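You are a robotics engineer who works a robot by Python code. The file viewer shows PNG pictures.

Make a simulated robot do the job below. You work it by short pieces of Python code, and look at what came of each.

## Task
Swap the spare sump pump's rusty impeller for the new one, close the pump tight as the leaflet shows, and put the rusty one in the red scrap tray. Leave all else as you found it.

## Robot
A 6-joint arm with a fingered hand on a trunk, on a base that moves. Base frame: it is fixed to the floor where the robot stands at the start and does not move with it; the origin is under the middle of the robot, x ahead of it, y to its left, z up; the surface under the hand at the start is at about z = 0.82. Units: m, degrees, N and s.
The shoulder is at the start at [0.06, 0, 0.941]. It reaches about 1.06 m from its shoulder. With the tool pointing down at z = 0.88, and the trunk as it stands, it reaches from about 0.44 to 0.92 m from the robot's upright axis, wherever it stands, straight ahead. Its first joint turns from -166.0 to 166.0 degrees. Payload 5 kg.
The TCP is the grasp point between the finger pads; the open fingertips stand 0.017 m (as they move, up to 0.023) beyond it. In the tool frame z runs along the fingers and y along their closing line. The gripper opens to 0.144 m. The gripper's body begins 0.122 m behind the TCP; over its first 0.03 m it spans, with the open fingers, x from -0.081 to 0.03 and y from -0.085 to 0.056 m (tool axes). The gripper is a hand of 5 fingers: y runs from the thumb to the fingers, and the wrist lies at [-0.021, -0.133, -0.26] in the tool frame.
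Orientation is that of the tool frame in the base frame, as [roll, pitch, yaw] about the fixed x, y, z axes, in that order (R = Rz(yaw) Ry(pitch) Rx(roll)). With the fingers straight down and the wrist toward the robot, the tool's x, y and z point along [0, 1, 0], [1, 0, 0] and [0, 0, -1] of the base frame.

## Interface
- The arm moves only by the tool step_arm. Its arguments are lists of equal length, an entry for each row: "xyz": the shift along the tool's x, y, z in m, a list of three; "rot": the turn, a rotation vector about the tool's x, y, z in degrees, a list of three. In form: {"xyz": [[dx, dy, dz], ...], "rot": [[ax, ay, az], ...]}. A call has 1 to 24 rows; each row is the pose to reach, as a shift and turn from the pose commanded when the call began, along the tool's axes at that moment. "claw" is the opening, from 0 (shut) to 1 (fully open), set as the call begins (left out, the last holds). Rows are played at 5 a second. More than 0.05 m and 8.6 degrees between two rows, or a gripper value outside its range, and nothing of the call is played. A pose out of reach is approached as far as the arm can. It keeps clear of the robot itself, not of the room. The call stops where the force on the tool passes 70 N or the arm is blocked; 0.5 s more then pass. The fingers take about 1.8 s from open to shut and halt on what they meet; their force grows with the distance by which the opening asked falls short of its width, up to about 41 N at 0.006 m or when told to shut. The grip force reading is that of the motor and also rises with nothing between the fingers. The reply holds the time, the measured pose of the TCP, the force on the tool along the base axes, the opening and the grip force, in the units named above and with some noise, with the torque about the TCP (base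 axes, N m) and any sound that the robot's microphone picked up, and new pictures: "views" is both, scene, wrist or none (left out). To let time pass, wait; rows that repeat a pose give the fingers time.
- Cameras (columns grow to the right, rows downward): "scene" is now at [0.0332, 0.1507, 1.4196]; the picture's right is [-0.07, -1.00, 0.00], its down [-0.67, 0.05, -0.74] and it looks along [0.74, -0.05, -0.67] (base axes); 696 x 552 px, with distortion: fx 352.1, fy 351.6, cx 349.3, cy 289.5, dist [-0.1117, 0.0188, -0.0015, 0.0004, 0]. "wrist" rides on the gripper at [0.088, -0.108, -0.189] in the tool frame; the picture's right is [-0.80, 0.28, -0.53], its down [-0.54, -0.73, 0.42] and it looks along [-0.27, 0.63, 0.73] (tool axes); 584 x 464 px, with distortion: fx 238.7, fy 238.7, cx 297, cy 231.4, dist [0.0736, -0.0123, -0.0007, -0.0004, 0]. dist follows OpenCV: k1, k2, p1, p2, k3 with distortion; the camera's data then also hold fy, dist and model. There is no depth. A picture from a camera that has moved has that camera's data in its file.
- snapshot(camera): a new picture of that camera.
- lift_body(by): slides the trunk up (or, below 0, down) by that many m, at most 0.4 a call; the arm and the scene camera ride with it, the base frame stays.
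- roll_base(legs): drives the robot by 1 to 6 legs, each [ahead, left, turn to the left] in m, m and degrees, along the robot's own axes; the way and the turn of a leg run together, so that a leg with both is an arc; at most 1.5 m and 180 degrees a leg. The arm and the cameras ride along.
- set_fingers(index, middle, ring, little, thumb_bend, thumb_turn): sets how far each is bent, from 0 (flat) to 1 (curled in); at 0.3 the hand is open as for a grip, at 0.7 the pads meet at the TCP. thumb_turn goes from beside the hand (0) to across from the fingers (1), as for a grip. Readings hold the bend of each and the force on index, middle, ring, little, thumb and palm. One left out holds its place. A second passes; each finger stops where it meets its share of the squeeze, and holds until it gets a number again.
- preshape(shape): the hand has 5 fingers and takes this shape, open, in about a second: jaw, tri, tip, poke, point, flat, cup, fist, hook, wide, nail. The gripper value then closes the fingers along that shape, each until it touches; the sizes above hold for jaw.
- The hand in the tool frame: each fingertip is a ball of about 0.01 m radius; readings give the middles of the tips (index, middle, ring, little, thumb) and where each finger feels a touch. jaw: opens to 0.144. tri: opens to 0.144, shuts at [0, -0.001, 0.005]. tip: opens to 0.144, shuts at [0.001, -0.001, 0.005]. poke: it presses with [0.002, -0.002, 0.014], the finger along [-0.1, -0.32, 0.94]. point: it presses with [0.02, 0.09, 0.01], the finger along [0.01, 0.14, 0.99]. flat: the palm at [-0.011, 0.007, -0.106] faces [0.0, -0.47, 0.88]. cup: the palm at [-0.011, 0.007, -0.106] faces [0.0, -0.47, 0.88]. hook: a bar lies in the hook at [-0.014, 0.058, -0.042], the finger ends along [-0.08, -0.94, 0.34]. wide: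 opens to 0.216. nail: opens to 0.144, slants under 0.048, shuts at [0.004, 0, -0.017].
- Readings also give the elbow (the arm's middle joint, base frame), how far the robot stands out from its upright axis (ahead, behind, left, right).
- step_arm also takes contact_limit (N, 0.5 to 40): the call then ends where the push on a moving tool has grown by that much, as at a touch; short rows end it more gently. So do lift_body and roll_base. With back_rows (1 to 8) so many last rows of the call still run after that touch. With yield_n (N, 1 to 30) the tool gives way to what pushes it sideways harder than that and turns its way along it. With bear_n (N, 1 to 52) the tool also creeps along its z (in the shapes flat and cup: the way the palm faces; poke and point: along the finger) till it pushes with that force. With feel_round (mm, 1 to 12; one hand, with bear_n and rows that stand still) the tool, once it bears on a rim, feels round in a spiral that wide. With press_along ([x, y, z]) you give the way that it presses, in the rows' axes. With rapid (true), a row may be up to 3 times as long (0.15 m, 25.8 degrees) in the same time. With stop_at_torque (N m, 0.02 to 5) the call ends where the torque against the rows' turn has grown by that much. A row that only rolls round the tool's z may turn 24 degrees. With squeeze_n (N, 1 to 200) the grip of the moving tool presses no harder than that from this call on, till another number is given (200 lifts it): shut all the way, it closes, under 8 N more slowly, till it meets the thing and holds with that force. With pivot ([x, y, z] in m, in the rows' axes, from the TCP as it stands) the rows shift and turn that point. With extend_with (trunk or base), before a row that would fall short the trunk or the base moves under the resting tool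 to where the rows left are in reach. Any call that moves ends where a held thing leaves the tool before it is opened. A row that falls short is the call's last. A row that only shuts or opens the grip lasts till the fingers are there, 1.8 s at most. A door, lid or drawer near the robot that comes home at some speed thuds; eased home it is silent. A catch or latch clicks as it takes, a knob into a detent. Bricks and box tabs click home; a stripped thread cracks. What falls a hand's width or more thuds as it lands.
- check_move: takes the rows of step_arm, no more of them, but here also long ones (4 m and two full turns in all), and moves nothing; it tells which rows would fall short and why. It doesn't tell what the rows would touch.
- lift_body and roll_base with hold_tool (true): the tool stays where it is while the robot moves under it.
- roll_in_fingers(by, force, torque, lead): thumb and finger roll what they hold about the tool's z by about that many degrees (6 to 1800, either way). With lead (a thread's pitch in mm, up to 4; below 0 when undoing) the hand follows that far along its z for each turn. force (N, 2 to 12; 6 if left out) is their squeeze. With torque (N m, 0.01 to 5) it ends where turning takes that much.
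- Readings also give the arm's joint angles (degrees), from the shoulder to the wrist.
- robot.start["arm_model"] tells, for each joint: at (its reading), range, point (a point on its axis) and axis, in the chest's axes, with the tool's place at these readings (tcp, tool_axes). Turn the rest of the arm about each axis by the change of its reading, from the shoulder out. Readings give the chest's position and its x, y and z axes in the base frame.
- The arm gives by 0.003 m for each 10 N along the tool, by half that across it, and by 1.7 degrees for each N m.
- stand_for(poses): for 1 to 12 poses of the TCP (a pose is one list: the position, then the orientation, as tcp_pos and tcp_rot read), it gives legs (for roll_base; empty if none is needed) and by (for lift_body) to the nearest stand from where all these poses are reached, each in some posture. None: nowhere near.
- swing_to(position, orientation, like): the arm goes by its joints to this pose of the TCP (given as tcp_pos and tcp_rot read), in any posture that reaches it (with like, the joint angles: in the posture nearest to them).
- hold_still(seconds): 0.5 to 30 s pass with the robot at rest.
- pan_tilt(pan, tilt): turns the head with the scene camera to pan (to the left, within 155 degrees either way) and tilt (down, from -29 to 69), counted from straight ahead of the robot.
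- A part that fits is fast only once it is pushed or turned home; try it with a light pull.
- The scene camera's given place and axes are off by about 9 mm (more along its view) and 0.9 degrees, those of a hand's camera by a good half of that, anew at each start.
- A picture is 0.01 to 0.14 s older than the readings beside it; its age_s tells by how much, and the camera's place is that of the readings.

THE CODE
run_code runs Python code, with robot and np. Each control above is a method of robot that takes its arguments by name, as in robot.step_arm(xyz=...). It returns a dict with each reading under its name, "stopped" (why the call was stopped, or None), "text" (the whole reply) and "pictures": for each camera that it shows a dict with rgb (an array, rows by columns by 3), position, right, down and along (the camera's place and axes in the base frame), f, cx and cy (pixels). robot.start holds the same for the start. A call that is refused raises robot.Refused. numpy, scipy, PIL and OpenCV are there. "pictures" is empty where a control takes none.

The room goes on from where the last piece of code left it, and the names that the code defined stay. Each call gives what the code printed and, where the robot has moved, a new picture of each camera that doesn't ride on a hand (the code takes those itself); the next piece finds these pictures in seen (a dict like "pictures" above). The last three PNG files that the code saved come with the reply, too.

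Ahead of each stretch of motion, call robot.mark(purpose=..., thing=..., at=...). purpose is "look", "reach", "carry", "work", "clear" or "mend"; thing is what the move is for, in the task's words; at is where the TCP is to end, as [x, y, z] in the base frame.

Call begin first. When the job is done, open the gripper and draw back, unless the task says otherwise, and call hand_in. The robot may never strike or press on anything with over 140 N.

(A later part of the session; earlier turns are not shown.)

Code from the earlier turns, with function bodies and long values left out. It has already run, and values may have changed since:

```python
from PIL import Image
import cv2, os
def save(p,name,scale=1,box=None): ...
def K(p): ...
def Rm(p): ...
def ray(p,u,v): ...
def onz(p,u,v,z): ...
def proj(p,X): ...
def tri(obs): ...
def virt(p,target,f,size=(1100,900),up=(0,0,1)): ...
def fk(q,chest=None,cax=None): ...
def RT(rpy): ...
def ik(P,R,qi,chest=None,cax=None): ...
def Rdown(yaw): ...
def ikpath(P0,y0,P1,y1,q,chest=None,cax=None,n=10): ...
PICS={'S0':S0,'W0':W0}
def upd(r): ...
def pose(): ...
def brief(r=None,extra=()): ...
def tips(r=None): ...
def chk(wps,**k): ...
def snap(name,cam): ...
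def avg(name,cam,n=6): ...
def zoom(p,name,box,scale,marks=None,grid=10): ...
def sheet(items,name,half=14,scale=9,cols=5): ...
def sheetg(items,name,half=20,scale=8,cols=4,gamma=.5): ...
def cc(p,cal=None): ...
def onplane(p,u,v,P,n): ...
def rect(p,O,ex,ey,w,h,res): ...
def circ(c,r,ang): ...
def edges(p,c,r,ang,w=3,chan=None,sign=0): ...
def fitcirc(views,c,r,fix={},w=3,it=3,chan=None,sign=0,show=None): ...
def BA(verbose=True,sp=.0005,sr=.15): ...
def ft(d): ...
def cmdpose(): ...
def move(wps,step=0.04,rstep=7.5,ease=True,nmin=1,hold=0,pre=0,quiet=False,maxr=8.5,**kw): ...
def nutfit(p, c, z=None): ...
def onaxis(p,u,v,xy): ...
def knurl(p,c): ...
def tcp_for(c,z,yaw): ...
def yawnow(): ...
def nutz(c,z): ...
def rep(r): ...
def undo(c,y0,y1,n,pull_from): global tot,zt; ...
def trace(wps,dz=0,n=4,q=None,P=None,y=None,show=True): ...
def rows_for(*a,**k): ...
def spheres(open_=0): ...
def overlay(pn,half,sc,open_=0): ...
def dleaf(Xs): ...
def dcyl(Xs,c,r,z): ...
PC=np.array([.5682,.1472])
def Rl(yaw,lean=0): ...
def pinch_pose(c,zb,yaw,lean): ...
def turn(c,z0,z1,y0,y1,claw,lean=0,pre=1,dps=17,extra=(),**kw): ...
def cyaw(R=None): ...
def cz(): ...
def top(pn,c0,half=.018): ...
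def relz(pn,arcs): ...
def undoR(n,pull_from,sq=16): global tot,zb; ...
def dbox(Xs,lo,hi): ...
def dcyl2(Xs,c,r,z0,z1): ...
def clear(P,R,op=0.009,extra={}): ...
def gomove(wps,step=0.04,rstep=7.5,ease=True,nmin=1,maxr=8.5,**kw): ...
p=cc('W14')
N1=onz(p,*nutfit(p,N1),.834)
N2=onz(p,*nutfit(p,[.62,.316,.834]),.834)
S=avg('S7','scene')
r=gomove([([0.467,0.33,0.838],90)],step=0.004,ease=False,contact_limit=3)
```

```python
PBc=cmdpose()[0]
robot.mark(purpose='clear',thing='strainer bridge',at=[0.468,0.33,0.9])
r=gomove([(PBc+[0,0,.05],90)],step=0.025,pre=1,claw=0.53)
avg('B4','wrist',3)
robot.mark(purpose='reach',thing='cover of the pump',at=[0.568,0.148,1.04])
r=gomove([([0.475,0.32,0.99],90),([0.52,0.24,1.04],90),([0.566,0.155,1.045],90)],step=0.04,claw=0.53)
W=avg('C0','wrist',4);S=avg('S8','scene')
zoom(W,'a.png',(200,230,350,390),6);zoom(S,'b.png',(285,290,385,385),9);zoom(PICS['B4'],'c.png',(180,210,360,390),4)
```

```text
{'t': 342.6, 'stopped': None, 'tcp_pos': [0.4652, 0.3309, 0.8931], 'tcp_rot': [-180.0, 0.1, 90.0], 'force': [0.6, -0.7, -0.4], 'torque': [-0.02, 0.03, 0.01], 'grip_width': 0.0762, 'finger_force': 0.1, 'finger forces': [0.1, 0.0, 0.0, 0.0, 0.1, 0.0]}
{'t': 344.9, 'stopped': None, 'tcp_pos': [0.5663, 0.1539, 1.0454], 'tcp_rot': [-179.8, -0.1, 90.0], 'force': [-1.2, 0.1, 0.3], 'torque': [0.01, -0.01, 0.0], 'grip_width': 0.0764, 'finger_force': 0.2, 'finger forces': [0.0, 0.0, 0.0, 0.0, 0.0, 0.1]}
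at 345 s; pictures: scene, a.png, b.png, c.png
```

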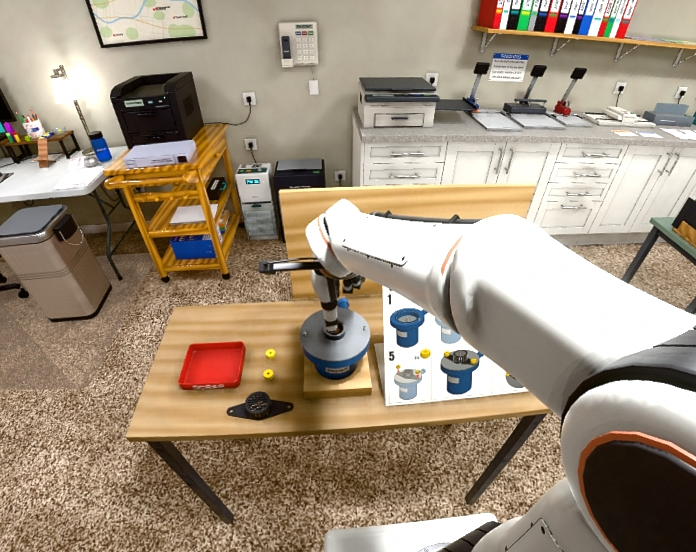

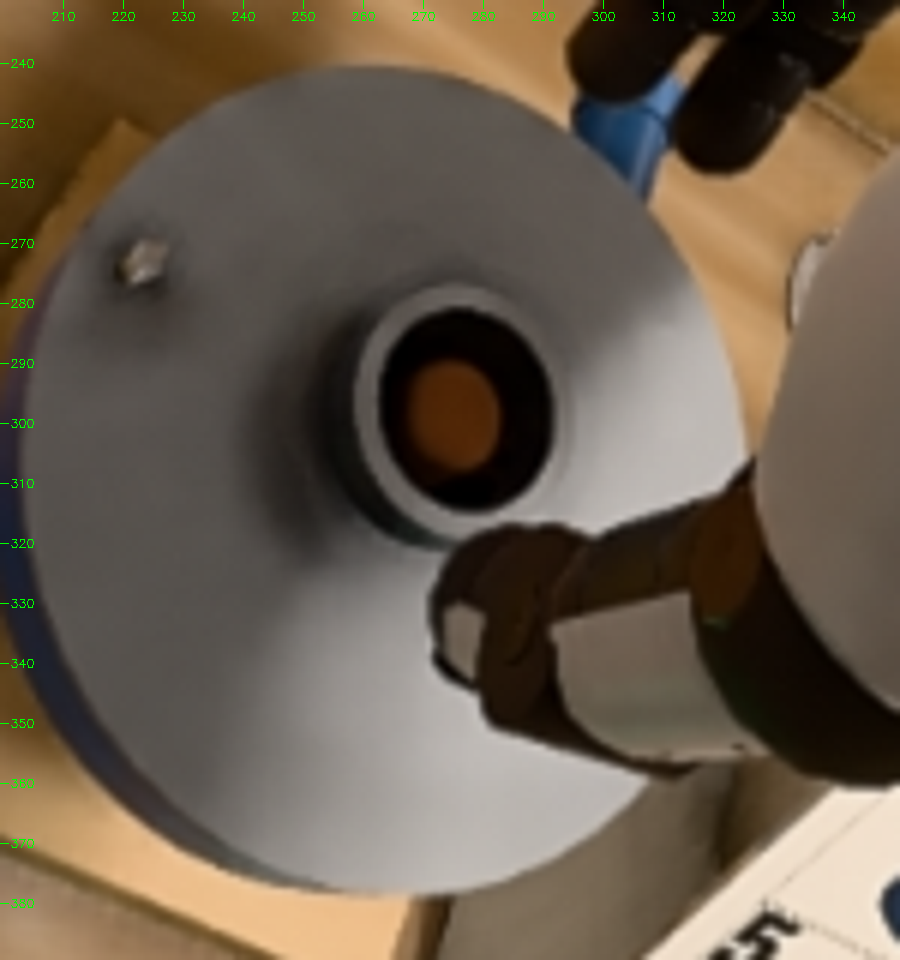

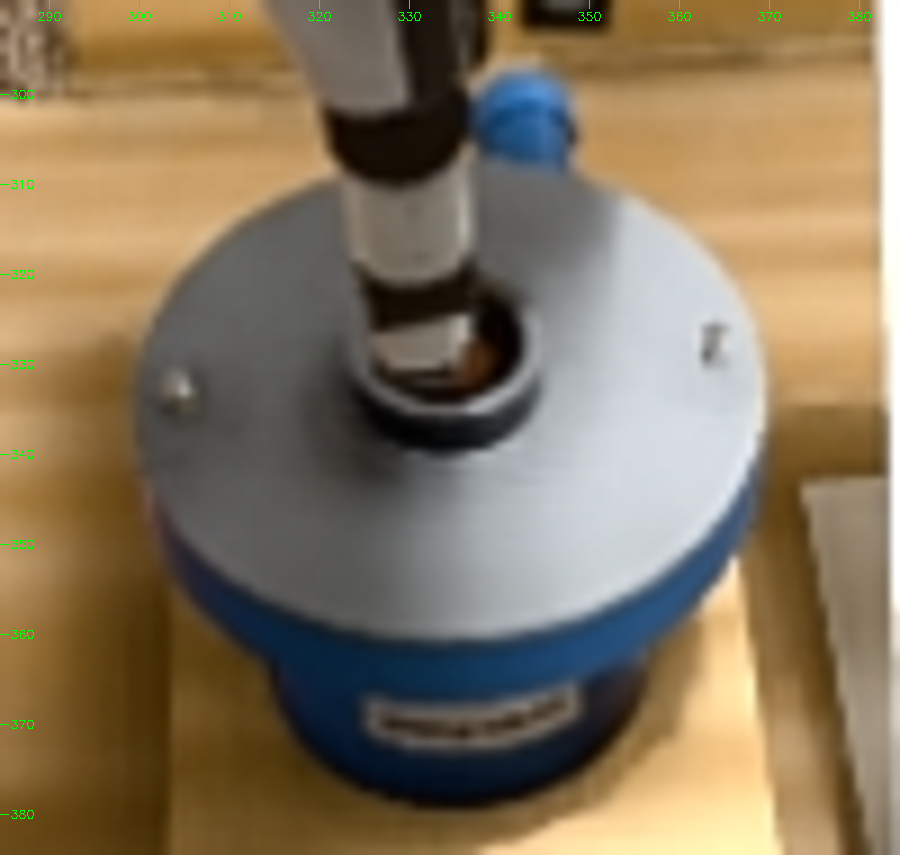

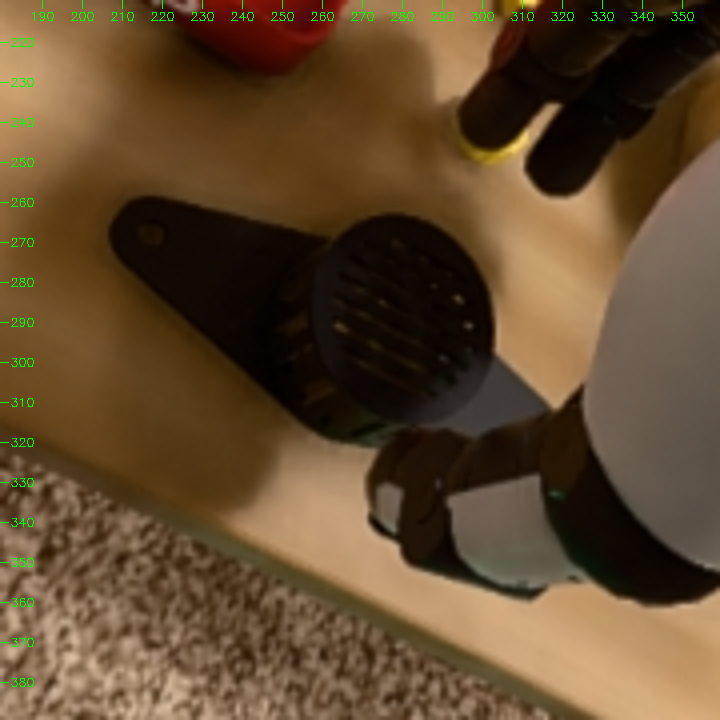

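```python
p=cc('C0')
x,e=fitcirc([(p,np.r_[-60:-25:2,-5:215:2])],[PC[0],PC[1],.9665],.0802,fix={'z':.9665},w=3);print('cover',x,e)
xi,e=fitcirc([(p,np.r_[0:360:5])],[x[0],x[1],.982],.019,fix={'x':x[0],'y':x[1]},w=3);print('collar inner',xi,e)
xo,e=fitcirc([(p,np.r_[50:170:5])],[x[0],x[1],xi[2]],.024,fix={'x':x[0],'y':x[1],'z':xi[2]},w=2);print('collar outer',xo,e)
xh,e=fitcirc([(p,np.r_[0:360:5])],[x[0],x[1],.976],.011,fix={'x':x[0],'y':x[1]},w=2);print('hub',xh,e)
zoom(PICS['C0'],'a.png',(245,265,305,330),14,np.vstack([proj(p,circ(k[:3],k[3],np.arange(0,360,15.))) for k in (xi,xo,xh)]))
for f in('b.png','c.png'): os.remove(f)
```

```text
cover [0.5666 0.148  0.9665 0.0791] 0.10913334168269537
collar inner [0.5666 0.148  0.9807 0.0195] 0.0988591224828322
collar outer [0.5666 0.148  0.9807 0.0243] 0.048066433190423745
hub [0.5666 0.148  0.9748 0.0103] 0.11239072367376898
at 345 s; pictures: a.png
```

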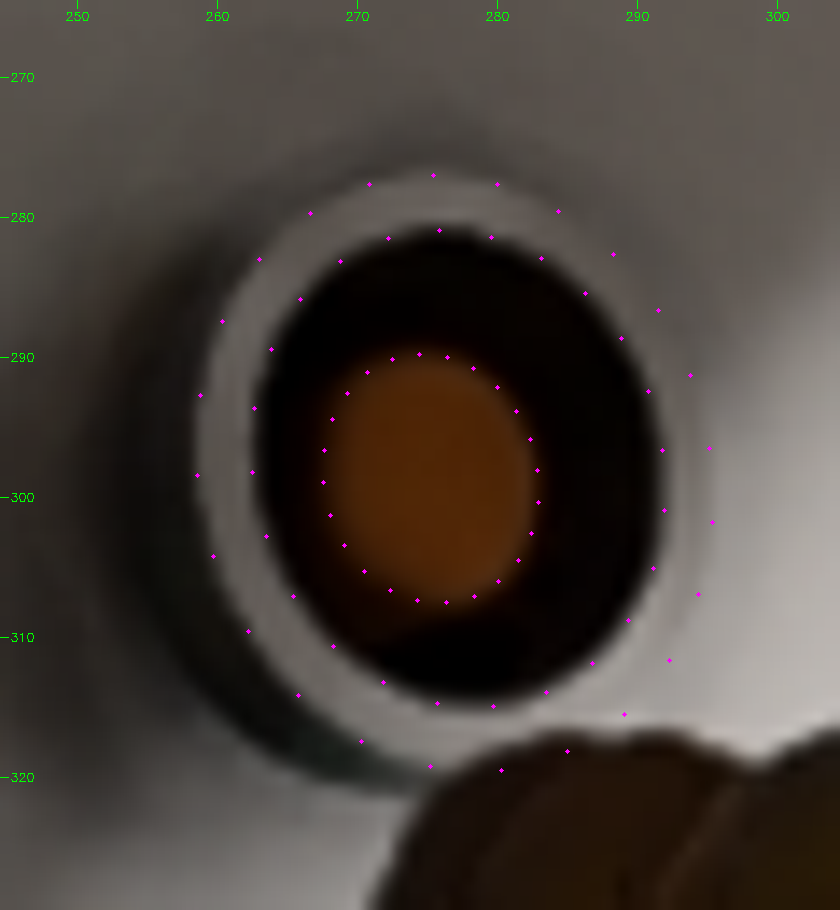

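```python
robot.mark(purpose='reach',thing='cover of the pump',at=[0.569,0.1475,0.984])
r=gomove([([0.5688,0.1478,1.015],90),([0.5688,0.1475,0.992],90)],step=0.02,claw=0.43)
r=gomove([([0.5688,0.1475,0.979],90)],step=0.003,ease=False,contact_limit=5)
print(r['fingertips'],r.get('touch'),cmdpose()[0]);print(tips())
avg('C1','wrist',3);zoom(PICS['C1'],'a.png',(250,220,350,345),8)
```

```text
{'t': 346.2, 'stopped': None, 'tcp_pos': [0.5679, 0.1479, 0.9924], 'tcp_rot': [-180.0, 0.0, 90.0], 'force': [0.5, 0.0, 0.0], 'torque': [0.02, -0.01, -0.04], 'grip_width': 0.0618, 'finger_force': 0.0, 'finger forces': [0.0, 0.0, 0.0, 0.0, 0.0, 0.0]}
{'t': 347.7, 'stopped': "stopped in row 5: the force on the tool changed by as much as was asked; the commanded pose now lies on the row's line, as far along as the tool got", 'tcp_pos': [0.5703, 0.1475, 0.9845], 'tcp_rot': [-180.0, 0.0, 90.0], 'force': [-0.7, 0.0, 0.1], 'torque': [-0.02, -0.02, 0.04], 'grip_width': 0.0628, 'finger_force': 0.1, 'finger forces': [0.0, 0.0, 0.0, 0.0, 0.0, 0.0]}
[[0.0126, 0.0408, 0.0052], [-0.0114, 0.0409, 0.0047], [-0.0355, -0.0098, -0.0774], [-0.0511, -0.0116, -0.0882], [0.0001, -0.0419, 0.0043]] None [0.5689 0.1479 0.9851]
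[[0.6111 0.1601 0.9793]
 [0.6112 0.1361 0.9798]
 [0.5605 0.112  1.0619]
 [0.5587 0.0964 1.0727]
 [0.5284 0.1476 0.9802]]
at 348 s; pictures: scene, a.png
```

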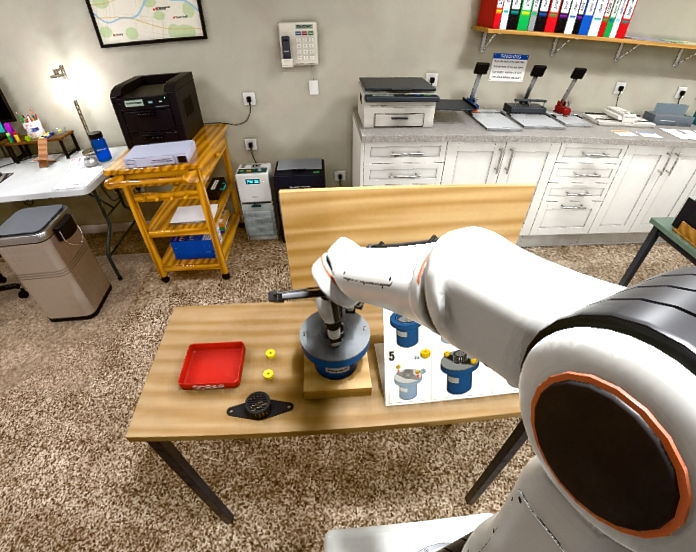

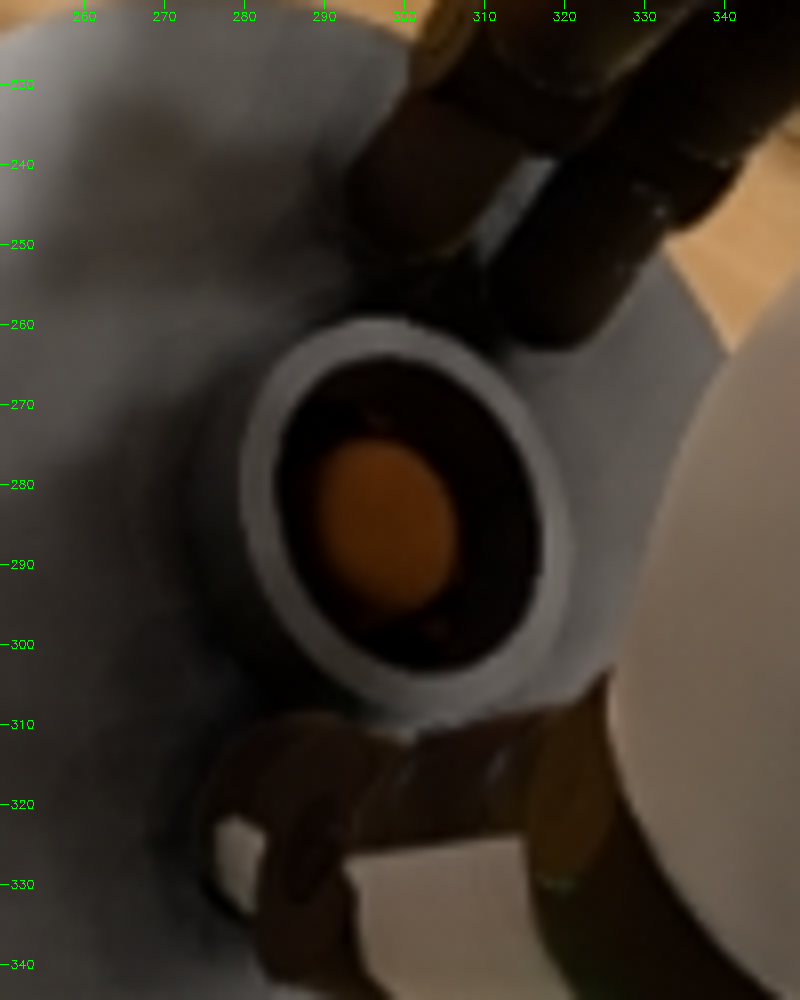

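```python
Z=lambda n:dict(xyz=[[0,0,0]]*n,rot=[[0,0,0]]*n,views='none')
r=upd(robot.step_arm(**Z(3),bear_n=3));brief(r,('touch',))
r=upd(robot.step_arm(**Z(2),bear_n=3,claw=0.0,squeeze_n=18));brief(r,('touch','fingertips'))
avg('C2','wrist',4);GC=pose()
robot.mark(purpose='carry',thing='cover to the table',at=[0.745,0.32,0.842])
r=gomove([(cmdpose()[0]+[0,0,.007],90)],step=.003,contact_limit=10,hold=2);print(r.get('touch'),r.get('mean force'))
avg('C3','wrist',4)
Image.fromarray(np.hstack([zoom(PICS[n],None,(200,210,380,390),4) for n in ('C2','C3')])).save('a.png')
```

```text
{'t': 348.4, 'stopped': None, 'tcp_pos': [0.5699, 0.1475, 0.9843], 'tcp_rot': [-180.0, -0.1, 90.0], 'force': [0.3, 0.5, 4.5], 'torque': [0.02, 0.07, 0.02], 'grip_width': 0.0624, 'finger_force': 0.0, 'finger forces': [0.9, 0.0, 0.1, 0.1, 2.8, 0.0], 'touch': [[0.0179, 0.0423, 0.0168], None, None, None, [0.0052, -0.0477, 0.0168]]}
{'t': 349.4, 'stopped': None, 'tcp_pos': [0.5674, 0.1472, 0.9848], 'tcp_rot': [-179.7, -0.2, 90.0], 'force': [-3.0, -0.1, 2.8], 'torque': [0.04, 0.17, -0.04], 'grip_width': 0.0469, 'finger_force': 0.0, 'finger forces': [0.0, 0.0, 0.0, 0.0, 4.2, 0.1], 'touch': [None, None, None, None, [0.0041, -0.0378, 0.0148]], 'fingertips': [[0.0125, 0.032, 0.0054], [-0.0138, 0.0317, 0.005], [-0.0355, -0.0098, -0.0774], [-0.0511, -0.0116, -0.0882], [-0.0003, -0.0356, 0.0048]]}
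{'t': 350.9, 'stopped': None, 'tcp_pos': [0.5687, 0.1488, 0.9891], 'tcp_rot': [-179.8, 0.1, 90.0], 'force': [0.4, -0.9, -5.3], 'torque': [-0.04, -0.01, -0.02], 'grip_width': 0.0369, 'finger_force': 18.0, 'finger forces': [7.8, 8.2, 0.0, 0.0, 15.3, 0.1]}
[[0.0094, 0.0191, 0.0058], [-0.0105, 0.0195, 0.0057], None, None, [-0.0015, -0.0276, 0.0045]] [0.14, 0.04, -5.4]
at 351 s; pictures: scene, a.png
```

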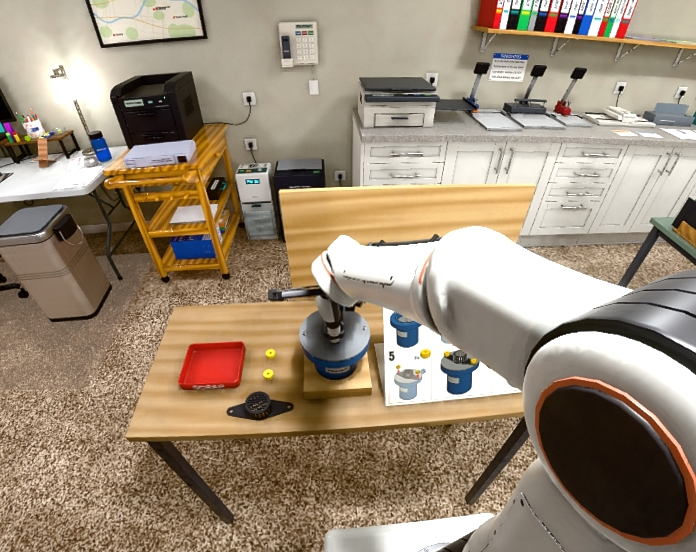

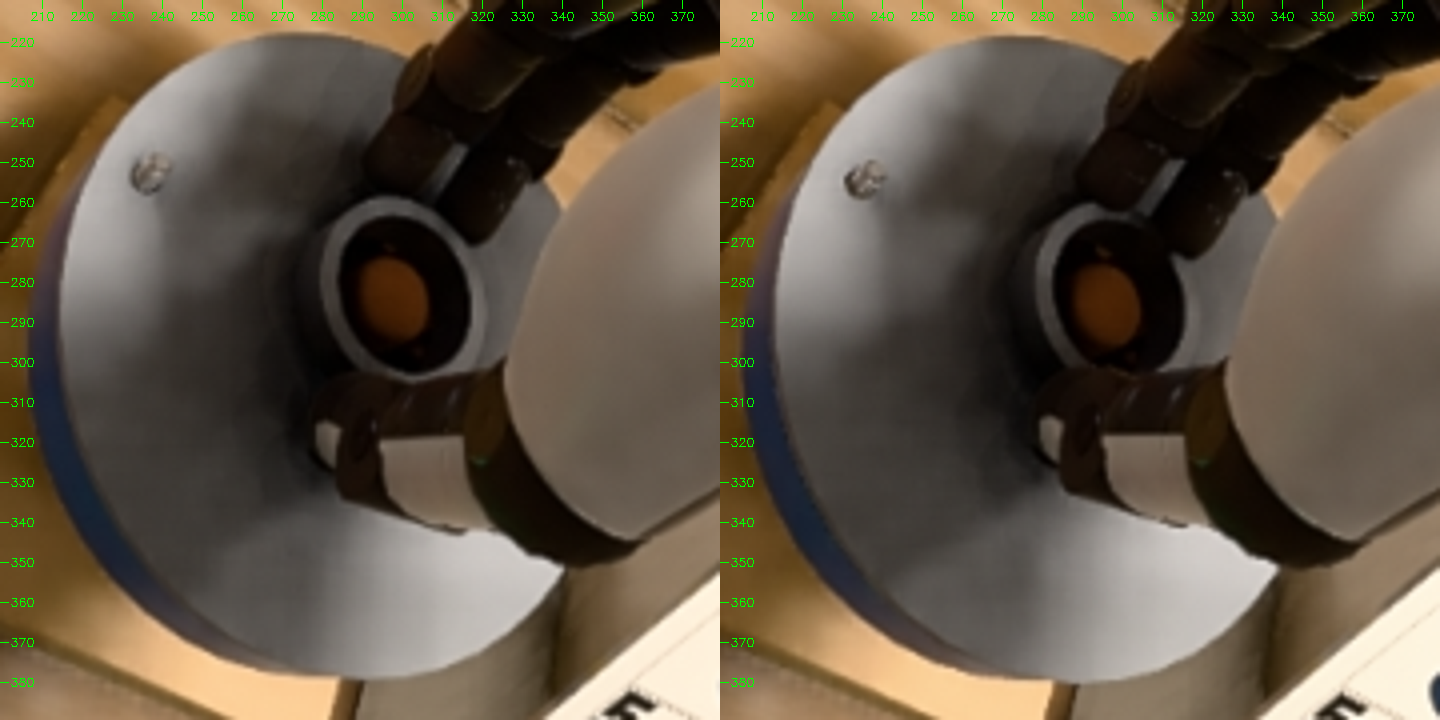

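```python
robot.mark(purpose='mend',thing='cover: grip its collar deeper',at=[0.569,0.1475,0.984])
r=gomove([([0.5688,0.1475,0.9875],90)],step=.003)
r=gomove([([0.5688,0.1475,0.9848],90)],step=.002,claw=0.385,pre=1);print(r.get('touch'),r['fingertips'])
r=upd(robot.step_arm(**Z(8),bear_n=2,claw=0.0,squeeze_n=24));brief(r,('touch','fingertips','mean force'))
avg('C2','wrist',4);GC=pose()
zoom(PICS['C2'],'a.png',(200,210,380,390),5)
```

```text
{'t': 351.7, 'stopped': None, 'tcp_pos': [0.5688, 0.1482, 0.9864], 'tcp_rot': [-179.9, 0.1, 90.0], 'force': [0.1, 0.8, -2.6], 'torque': [-0.01, 0.01, -0.02], 'grip_width': 0.0367, 'finger_force': 18.0, 'finger forces': [7.6, 8.7, 0.0, 0.0, 16.2, 0.0]}
{'t': 353.5, 'stopped': None, 'tcp_pos': [0.57, 0.1476, 0.9857], 'tcp_rot': [-179.8, 0.1, 90.0], 'force': [0.5, 0.0, 0.4], 'torque': [0.03, 0.03, 0.02], 'grip_width': 0.0565, 'finger_force': 0.0, 'finger forces': [0.0, 0.0, 0.0, 0.1, 0.7, 0.0]}
[None, None, None, None, [0.0047, -0.044, 0.0172]] [[0.0123, 0.0376, 0.0048], [-0.0136, 0.0368, 0.0051], [-0.0354, -0.01, -0.0779], [-0.0519, -0.0115, -0.0882], [0.0002, -0.0388, 0.0039]]
{'t': 355.9, 'stopped': None, 'tcp_pos': [0.5702, 0.1475, 0.9858], 'tcp_rot': [-179.8, 0.1, 89.9], 'force': [-0.1, 1.5, 1.8], 'torque': [0.03, 0.0, -0.04], 'grip_width': 0.0371, 'finger_force': 24.3, 'finger forces': [11.9, 12.4, 0.1, 0.0, 23.7, 0.1], 'touch': [[0.01, 0.0187, 0.0063], [-0.0107, 0.0189, 0.0063], None, None, [-0.0017, -0.0279, 0.0043]], 'fingertips': [[0.0118, 0.0259, 0.0057], [-0.0138, 0.0264, 0.0065], [-0.0359, -0.0082, -0.0923], [-0.0521, -0.0079, -0.1003], [0.0005, -0.0349, 0.004]], 'mean force': [0.89, 0.44, 1.87]}
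at 356 s; pictures: scene, a.png
```

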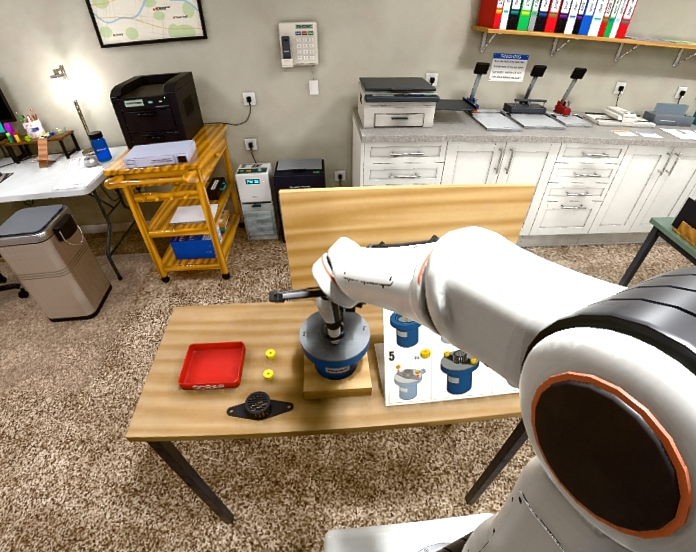

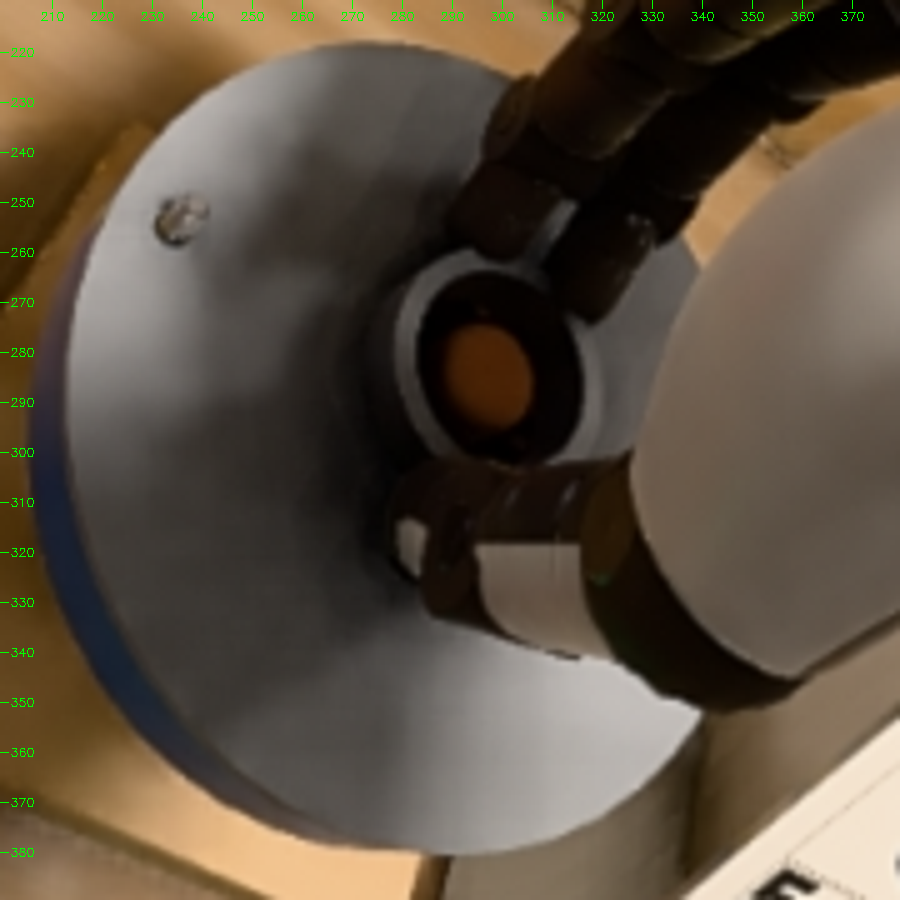

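```python
robot.mark(purpose='carry',thing='cover to the table',at=[0.745,0.32,0.842])
GCc=cmdpose()[0];print(GCc)
r=gomove([(GCc+[0,0,.026],90)],step=.004,contact_limit=14,hold=2);print(r.get('touch'),r.get('mean force'))
avg('C3','wrist',4);S=avg('S9','scene')
zoom(PICS['C3'],'a.png',(200,210,380,390),5);zoom(S,'b.png',(285,290,385,385),9)
```

```text
[0.5689 0.1471 0.9849]
{'t': 358.1, 'stopped': None, 'tcp_pos': [0.5693, 0.1472, 1.0116], 'tcp_rot': [-179.8, 0.1, 90.0], 'force': [-0.7, -0.4, -4.9], 'torque': [-0.02, -0.01, 0.02], 'grip_width': 0.035, 'finger_force': 24.2, 'finger forces': [10.5, 13.4, 0.0, 0.0, 22.7, 0.1]}
[[0.0094, 0.0193, 0.0063], [-0.0092, 0.0201, 0.0063], None, None, [-0.0022, -0.0264, 0.0036]] [-0.02, -0.34, -5.29]
at 358 s; pictures: scene, a.png, b.png
```

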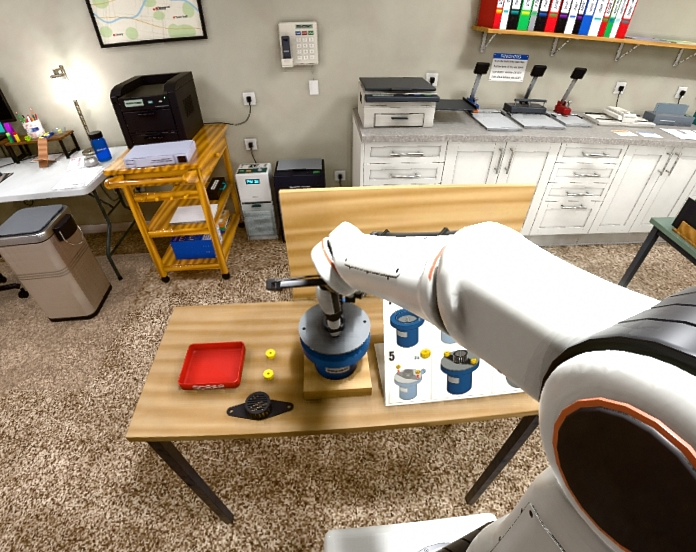

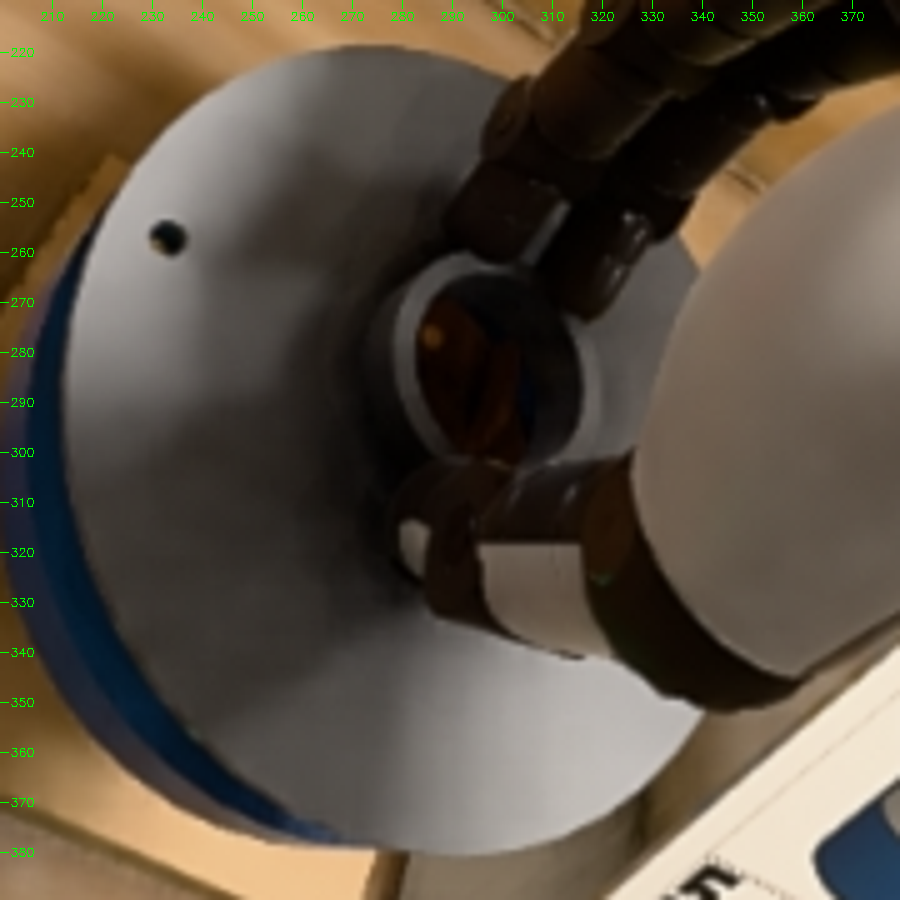

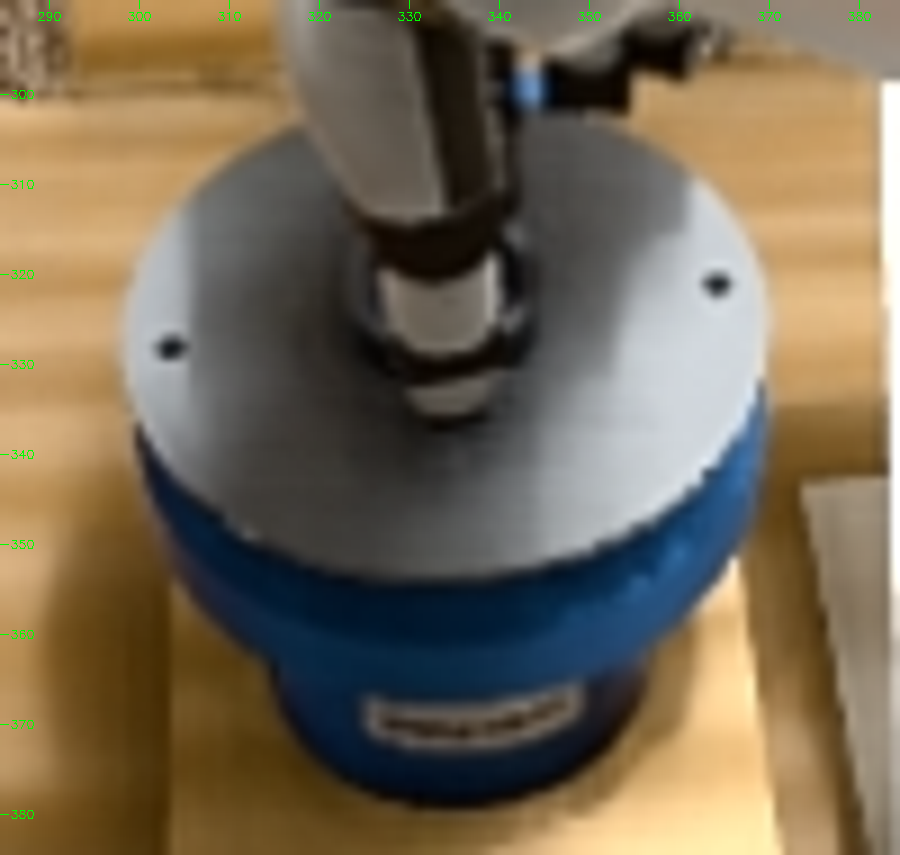

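```python
r=gomove([([0.575,0.155,1.02],90),([0.70,0.29,1.015],90),([0.745,0.325,0.95],90),([0.745,0.325,0.851],90)],step=[.012,.035,.035,.03]);print(r.get('touch'))
r=gomove([([0.745,0.325,0.832],90)],step=0.004,ease=False,contact_limit=6.5);print(r['joint angles'],r.get('touch'))
avg('C4','wrist',3);PCv=cmdpose()[0];print(PCv);zoom(PICS['C4'],'a.png',(200,210,380,390),5)
S=avg('S10','scene');zoom(S,'b.png',(285,290,385,385),9)
```

```text
{'t': 361.4, 'stopped': None, 'tcp_pos': [0.7447, 0.3266, 0.85], 'tcp_rot': [-179.8, 0.1, 90.0], 'force': [-0.2, -0.6, -5.3], 'torque': [0.02, -0.04, 0.02], 'grip_width': 0.0353, 'finger_force': 23.6, 'finger forces': [11.4, 12.4, 0.0, 0.0, 23.1, 0.0]}
[[0.0099, 0.0177, 0.0063], [-0.0105, 0.0188, 0.0053], None, None, [-0.0017, -0.0269, 0.0043]]
{'t': 362.8, 'stopped': "stopped in row 5: the force on the tool changed by as much as was asked; the commanded pose now lies on the row's line, as far along as the tool got", 'tcp_pos': [0.7455, 0.3255, 0.8407], 'tcp_rot': [-179.8, 0.1, 90.0], 'force': [0.2, -1.2, -4.3], 'torque': [-0.02, -0.02, -0.01], 'grip_width': 0.0358, 'finger_force': 23.8, 'finger forces': [11.8, 12.5, 0.0, 0.0, 23.2, 0.1]}
[-28.8, 44.3, 0.0, 82.2, -49.0, 30.1, 54.5] [[0.0103, 0.018, 0.0055], [-0.0102, 0.0189, 0.0067], None, None, [-0.0008, -0.0273, 0.0034]]
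[0.745  0.3255 0.8419]
at 363 s; pictures: scene, a.png, b.png
```

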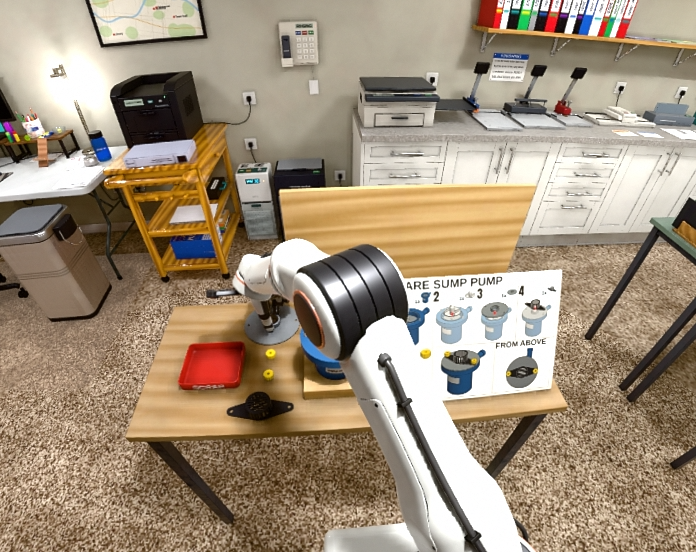

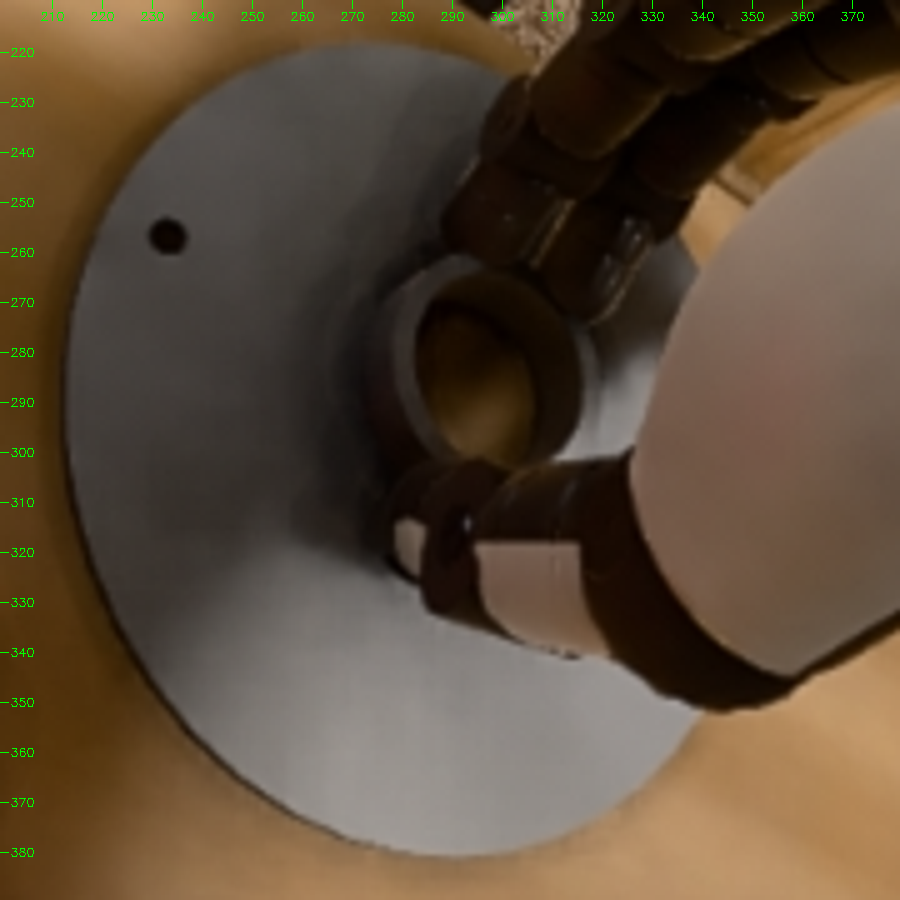

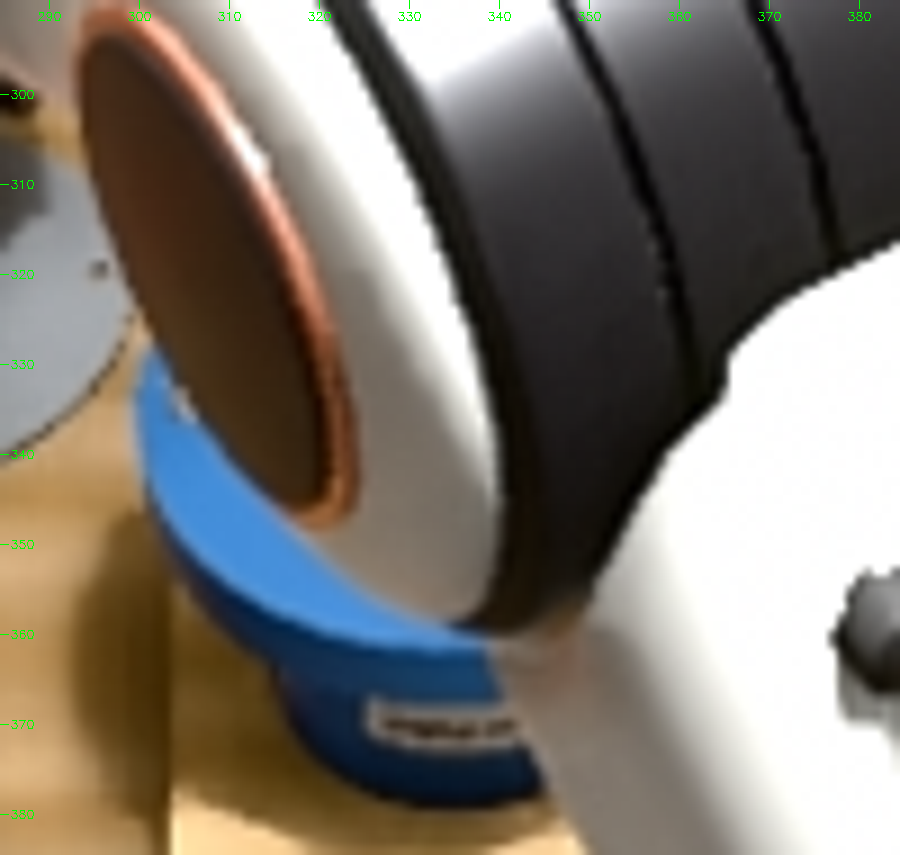

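```python
r=gomove([(PCv-[0,0,.002],90)])
robot.mark(purpose='clear',thing='cover',at=[0.745,0.325,0.89])
r=gomove([(PCv+[0,0,.05],90)],step=0.025,pre=1,claw=0.45)
avg('C5','wrist',3)
robot.mark(purpose='reach',thing='rusty impeller',at=[0.568,0.15,1.04])
r=gomove([([0.73,0.31,0.98],90),([0.64,0.23,1.04],90),([0.568,0.155,1.045],90)],step=0.04)
r=upd(robot.preshape(shape='tip'));brief(r)
W=avg('I0','wrist',5);S=avg('S11','scene')
zoom(W,'a.png',(190,230,350,390),6);zoom(S,'b.png',(285,290,385,385),9);zoom(PICS['C5'],'c.png',(180,210,360,400),4)
```

```text
{'t': 363.2, 'stopped': None, 'tcp_pos': [0.7455, 0.3255, 0.8405], 'tcp_rot': [-179.8, 0.1, 90.0], 'force': [0.3, -0.1, 0.0], 'torque': [0.01, 0.01, 0.01], 'grip_width': 0.0359, 'finger_force': 24.4, 'finger forces': [11.9, 12.6, 0.0, 0.1, 23.5, 0.1]}
{'t': 366.3, 'stopped': None, 'tcp_pos': [0.7439, 0.3263, 0.8927], 'tcp_rot': [-179.8, 0.1, 89.9], 'force': [1.0, -0.9, -0.2], 'torque': [0.02, 0.0, 0.01], 'grip_width': 0.0658, 'finger_force': 0.1, 'finger forces': [0.0, 0.0, 0.0, 0.0, 0.1, 0.1]}
{'t': 368.7, 'stopped': None, 'tcp_pos': [0.5686, 0.1534, 1.0466], 'tcp_rot': [179.9, -0.2, 90.0], 'force': [-0.3, 0.5, -0.2], 'torque': [0.02, 0.02, 0.0], 'grip_width': 0.0658, 'finger_force': 0.1, 'finger forces': [0.0, 0.0, 0.0, 0.0, 0.0, 0.0]}
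{'t': 369.6, 'stopped': None, 'tcp_pos': [0.5685, 0.1535, 1.0465], 'tcp_rot': [-180.0, 0.0, 89.8], 'force': [-0.4, -0.7, 0.6], 'torque': [-0.02, 0.0, 0.03], 'grip_width': 0.1384, 'finger_force': 0.1, 'finger forces': [0.0, 0.0, 0.0, 0.0, 0.0, 0.0]}
at 370 s; pictures: scene, a.png, b.png, c.png
```

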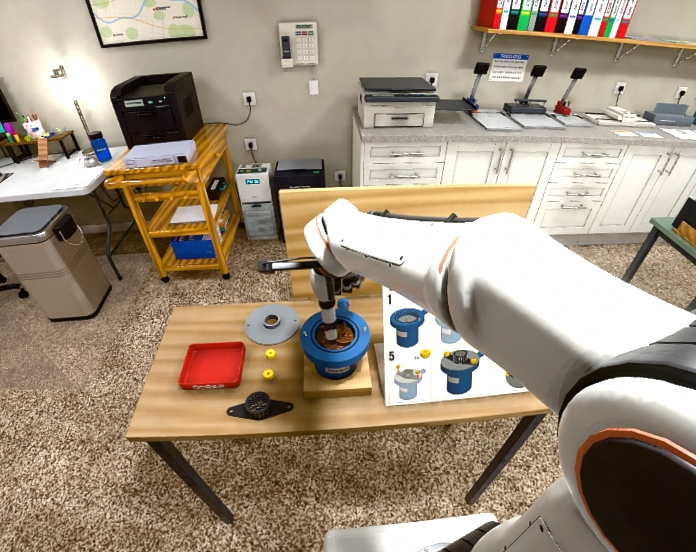

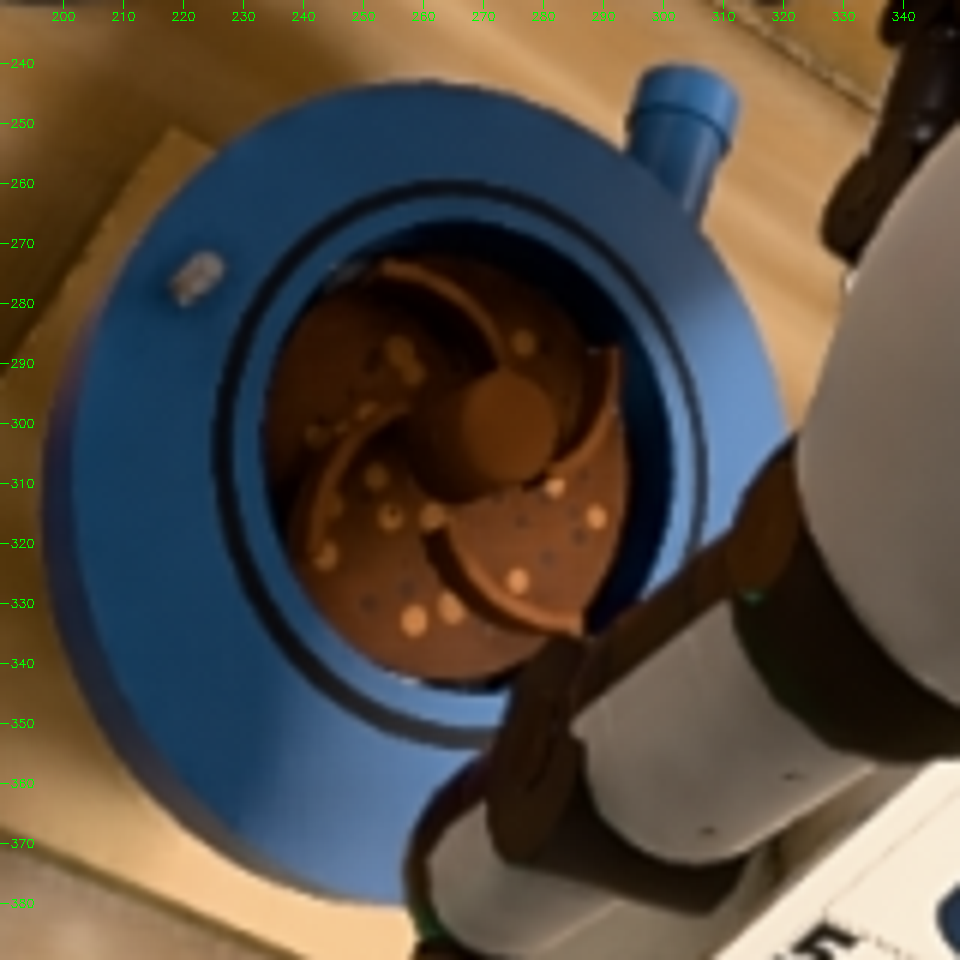

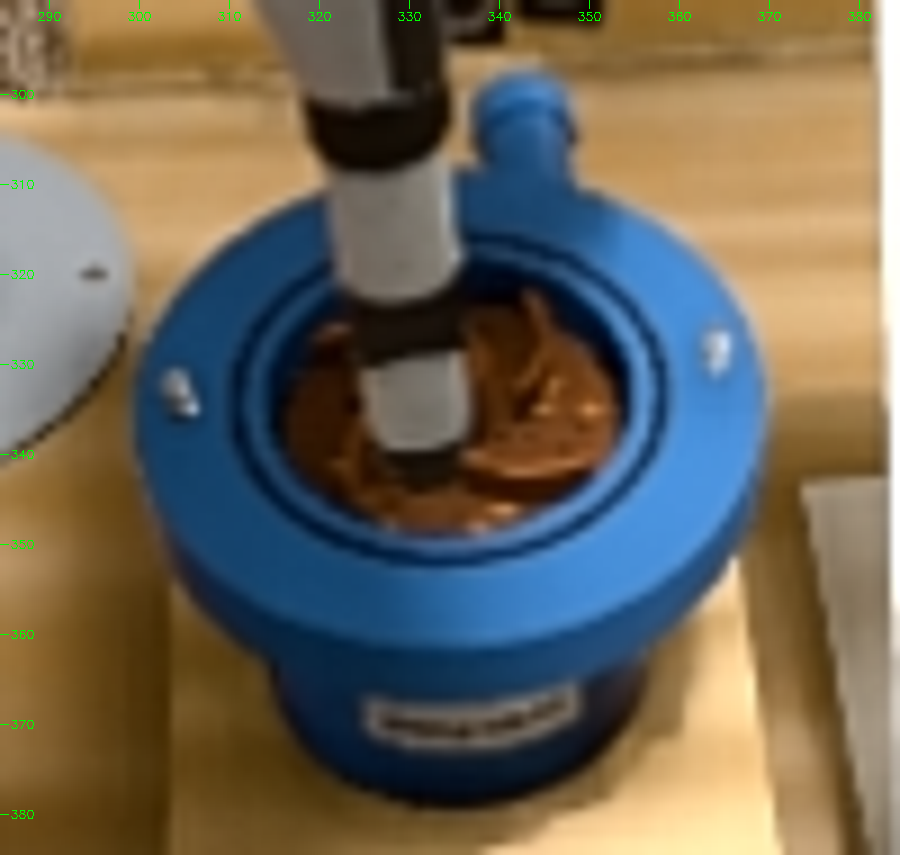

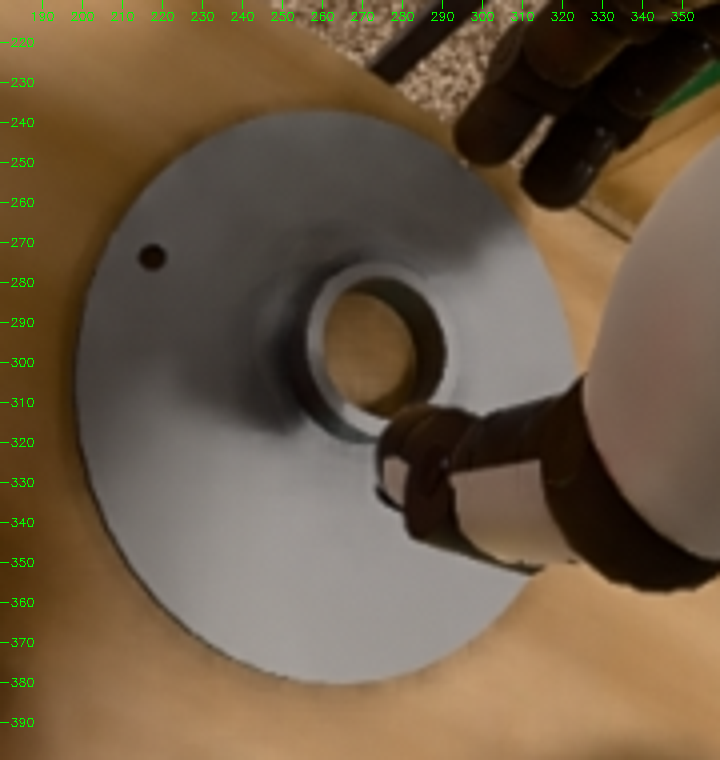

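```python
p=cc('I0')
xr,e=fitcirc([(p,np.r_[-50:170:3])],[PC[0],PC[1],.9625],.047,fix={'z':.9625},w=3);print('chamber rim',xr,e)
xh,e=fitcirc([(p,np.r_[0:360:5])],[xr[0],xr[1],.975],.0105,fix={'x':xr[0],'y':xr[1]},w=2);print('hub',xh,e)
xd,e=fitcirc([(p,np.r_[-100:-50:3,-20:25:3,150:190:3])],[xr[0],xr[1],.946],.044,fix={'x':xr[0],'y':xr[1]},w=2);print('disc',xd,e)
def gam(a,g=.6): return (255*(a/255.)**g).astype(np.uint8)
def topview(p,c,z,half=.06,n=720):
    a=gam(rect(p,np.array([c[0]+half,c[1]+half,z]),np.array([0,-1,0]),np.array([-1,0,0]),2*half,2*half,2*half/n)[:n,:n]).copy()
    for k in range(0,360,10):
        R_=n/2*.0485/half;q=(int(n/2-R_*np.sin(np.radians(k))),int(n/2-R_*np.cos(np.radians(k))));cv2.circle(a,q,2,(0,255,0),-1)
        if k%30==0: cv2.putText(a,str(k),(q[0]+3,q[1]-3),0,.5,(0,255,0),1)
    cv2.drawMarker(a,(n//2,n//2),(0,255,0),0,14);return a
p2=cc('W10');xn,e=fitcirc([(p2,np.r_[0:360:4]),(cc('W8'),np.r_[95:200:4])],[.755,-.065,.824],.044,w=5,it=5);print('new disc',xn,e)
Image.fromarray(np.hstack([topview(p,xr,.958),topview(p2,xn,xn[2]+.011)])).save('a.png')
zoom(PICS['W10'],'b.png',(15,235,135,330),9,proj(p2,circ(xn[:3],xn[3],np.arange(0,360,10.))))
os.remove('c.png')
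```

```text
chamber rim [0.565  0.1471 0.9625 0.0465] 0.08239956394661295
hub [0.565  0.1471 0.9739 0.0107] 0.18794047623031446
disc [0.565  0.1471 0.9498 0.0424] 0.19356516776352764
new disc [ 0.7533 -0.0662  0.8185  0.0428] 0.05829001670508582
at 370 s; pictures: a.png, b.png
```

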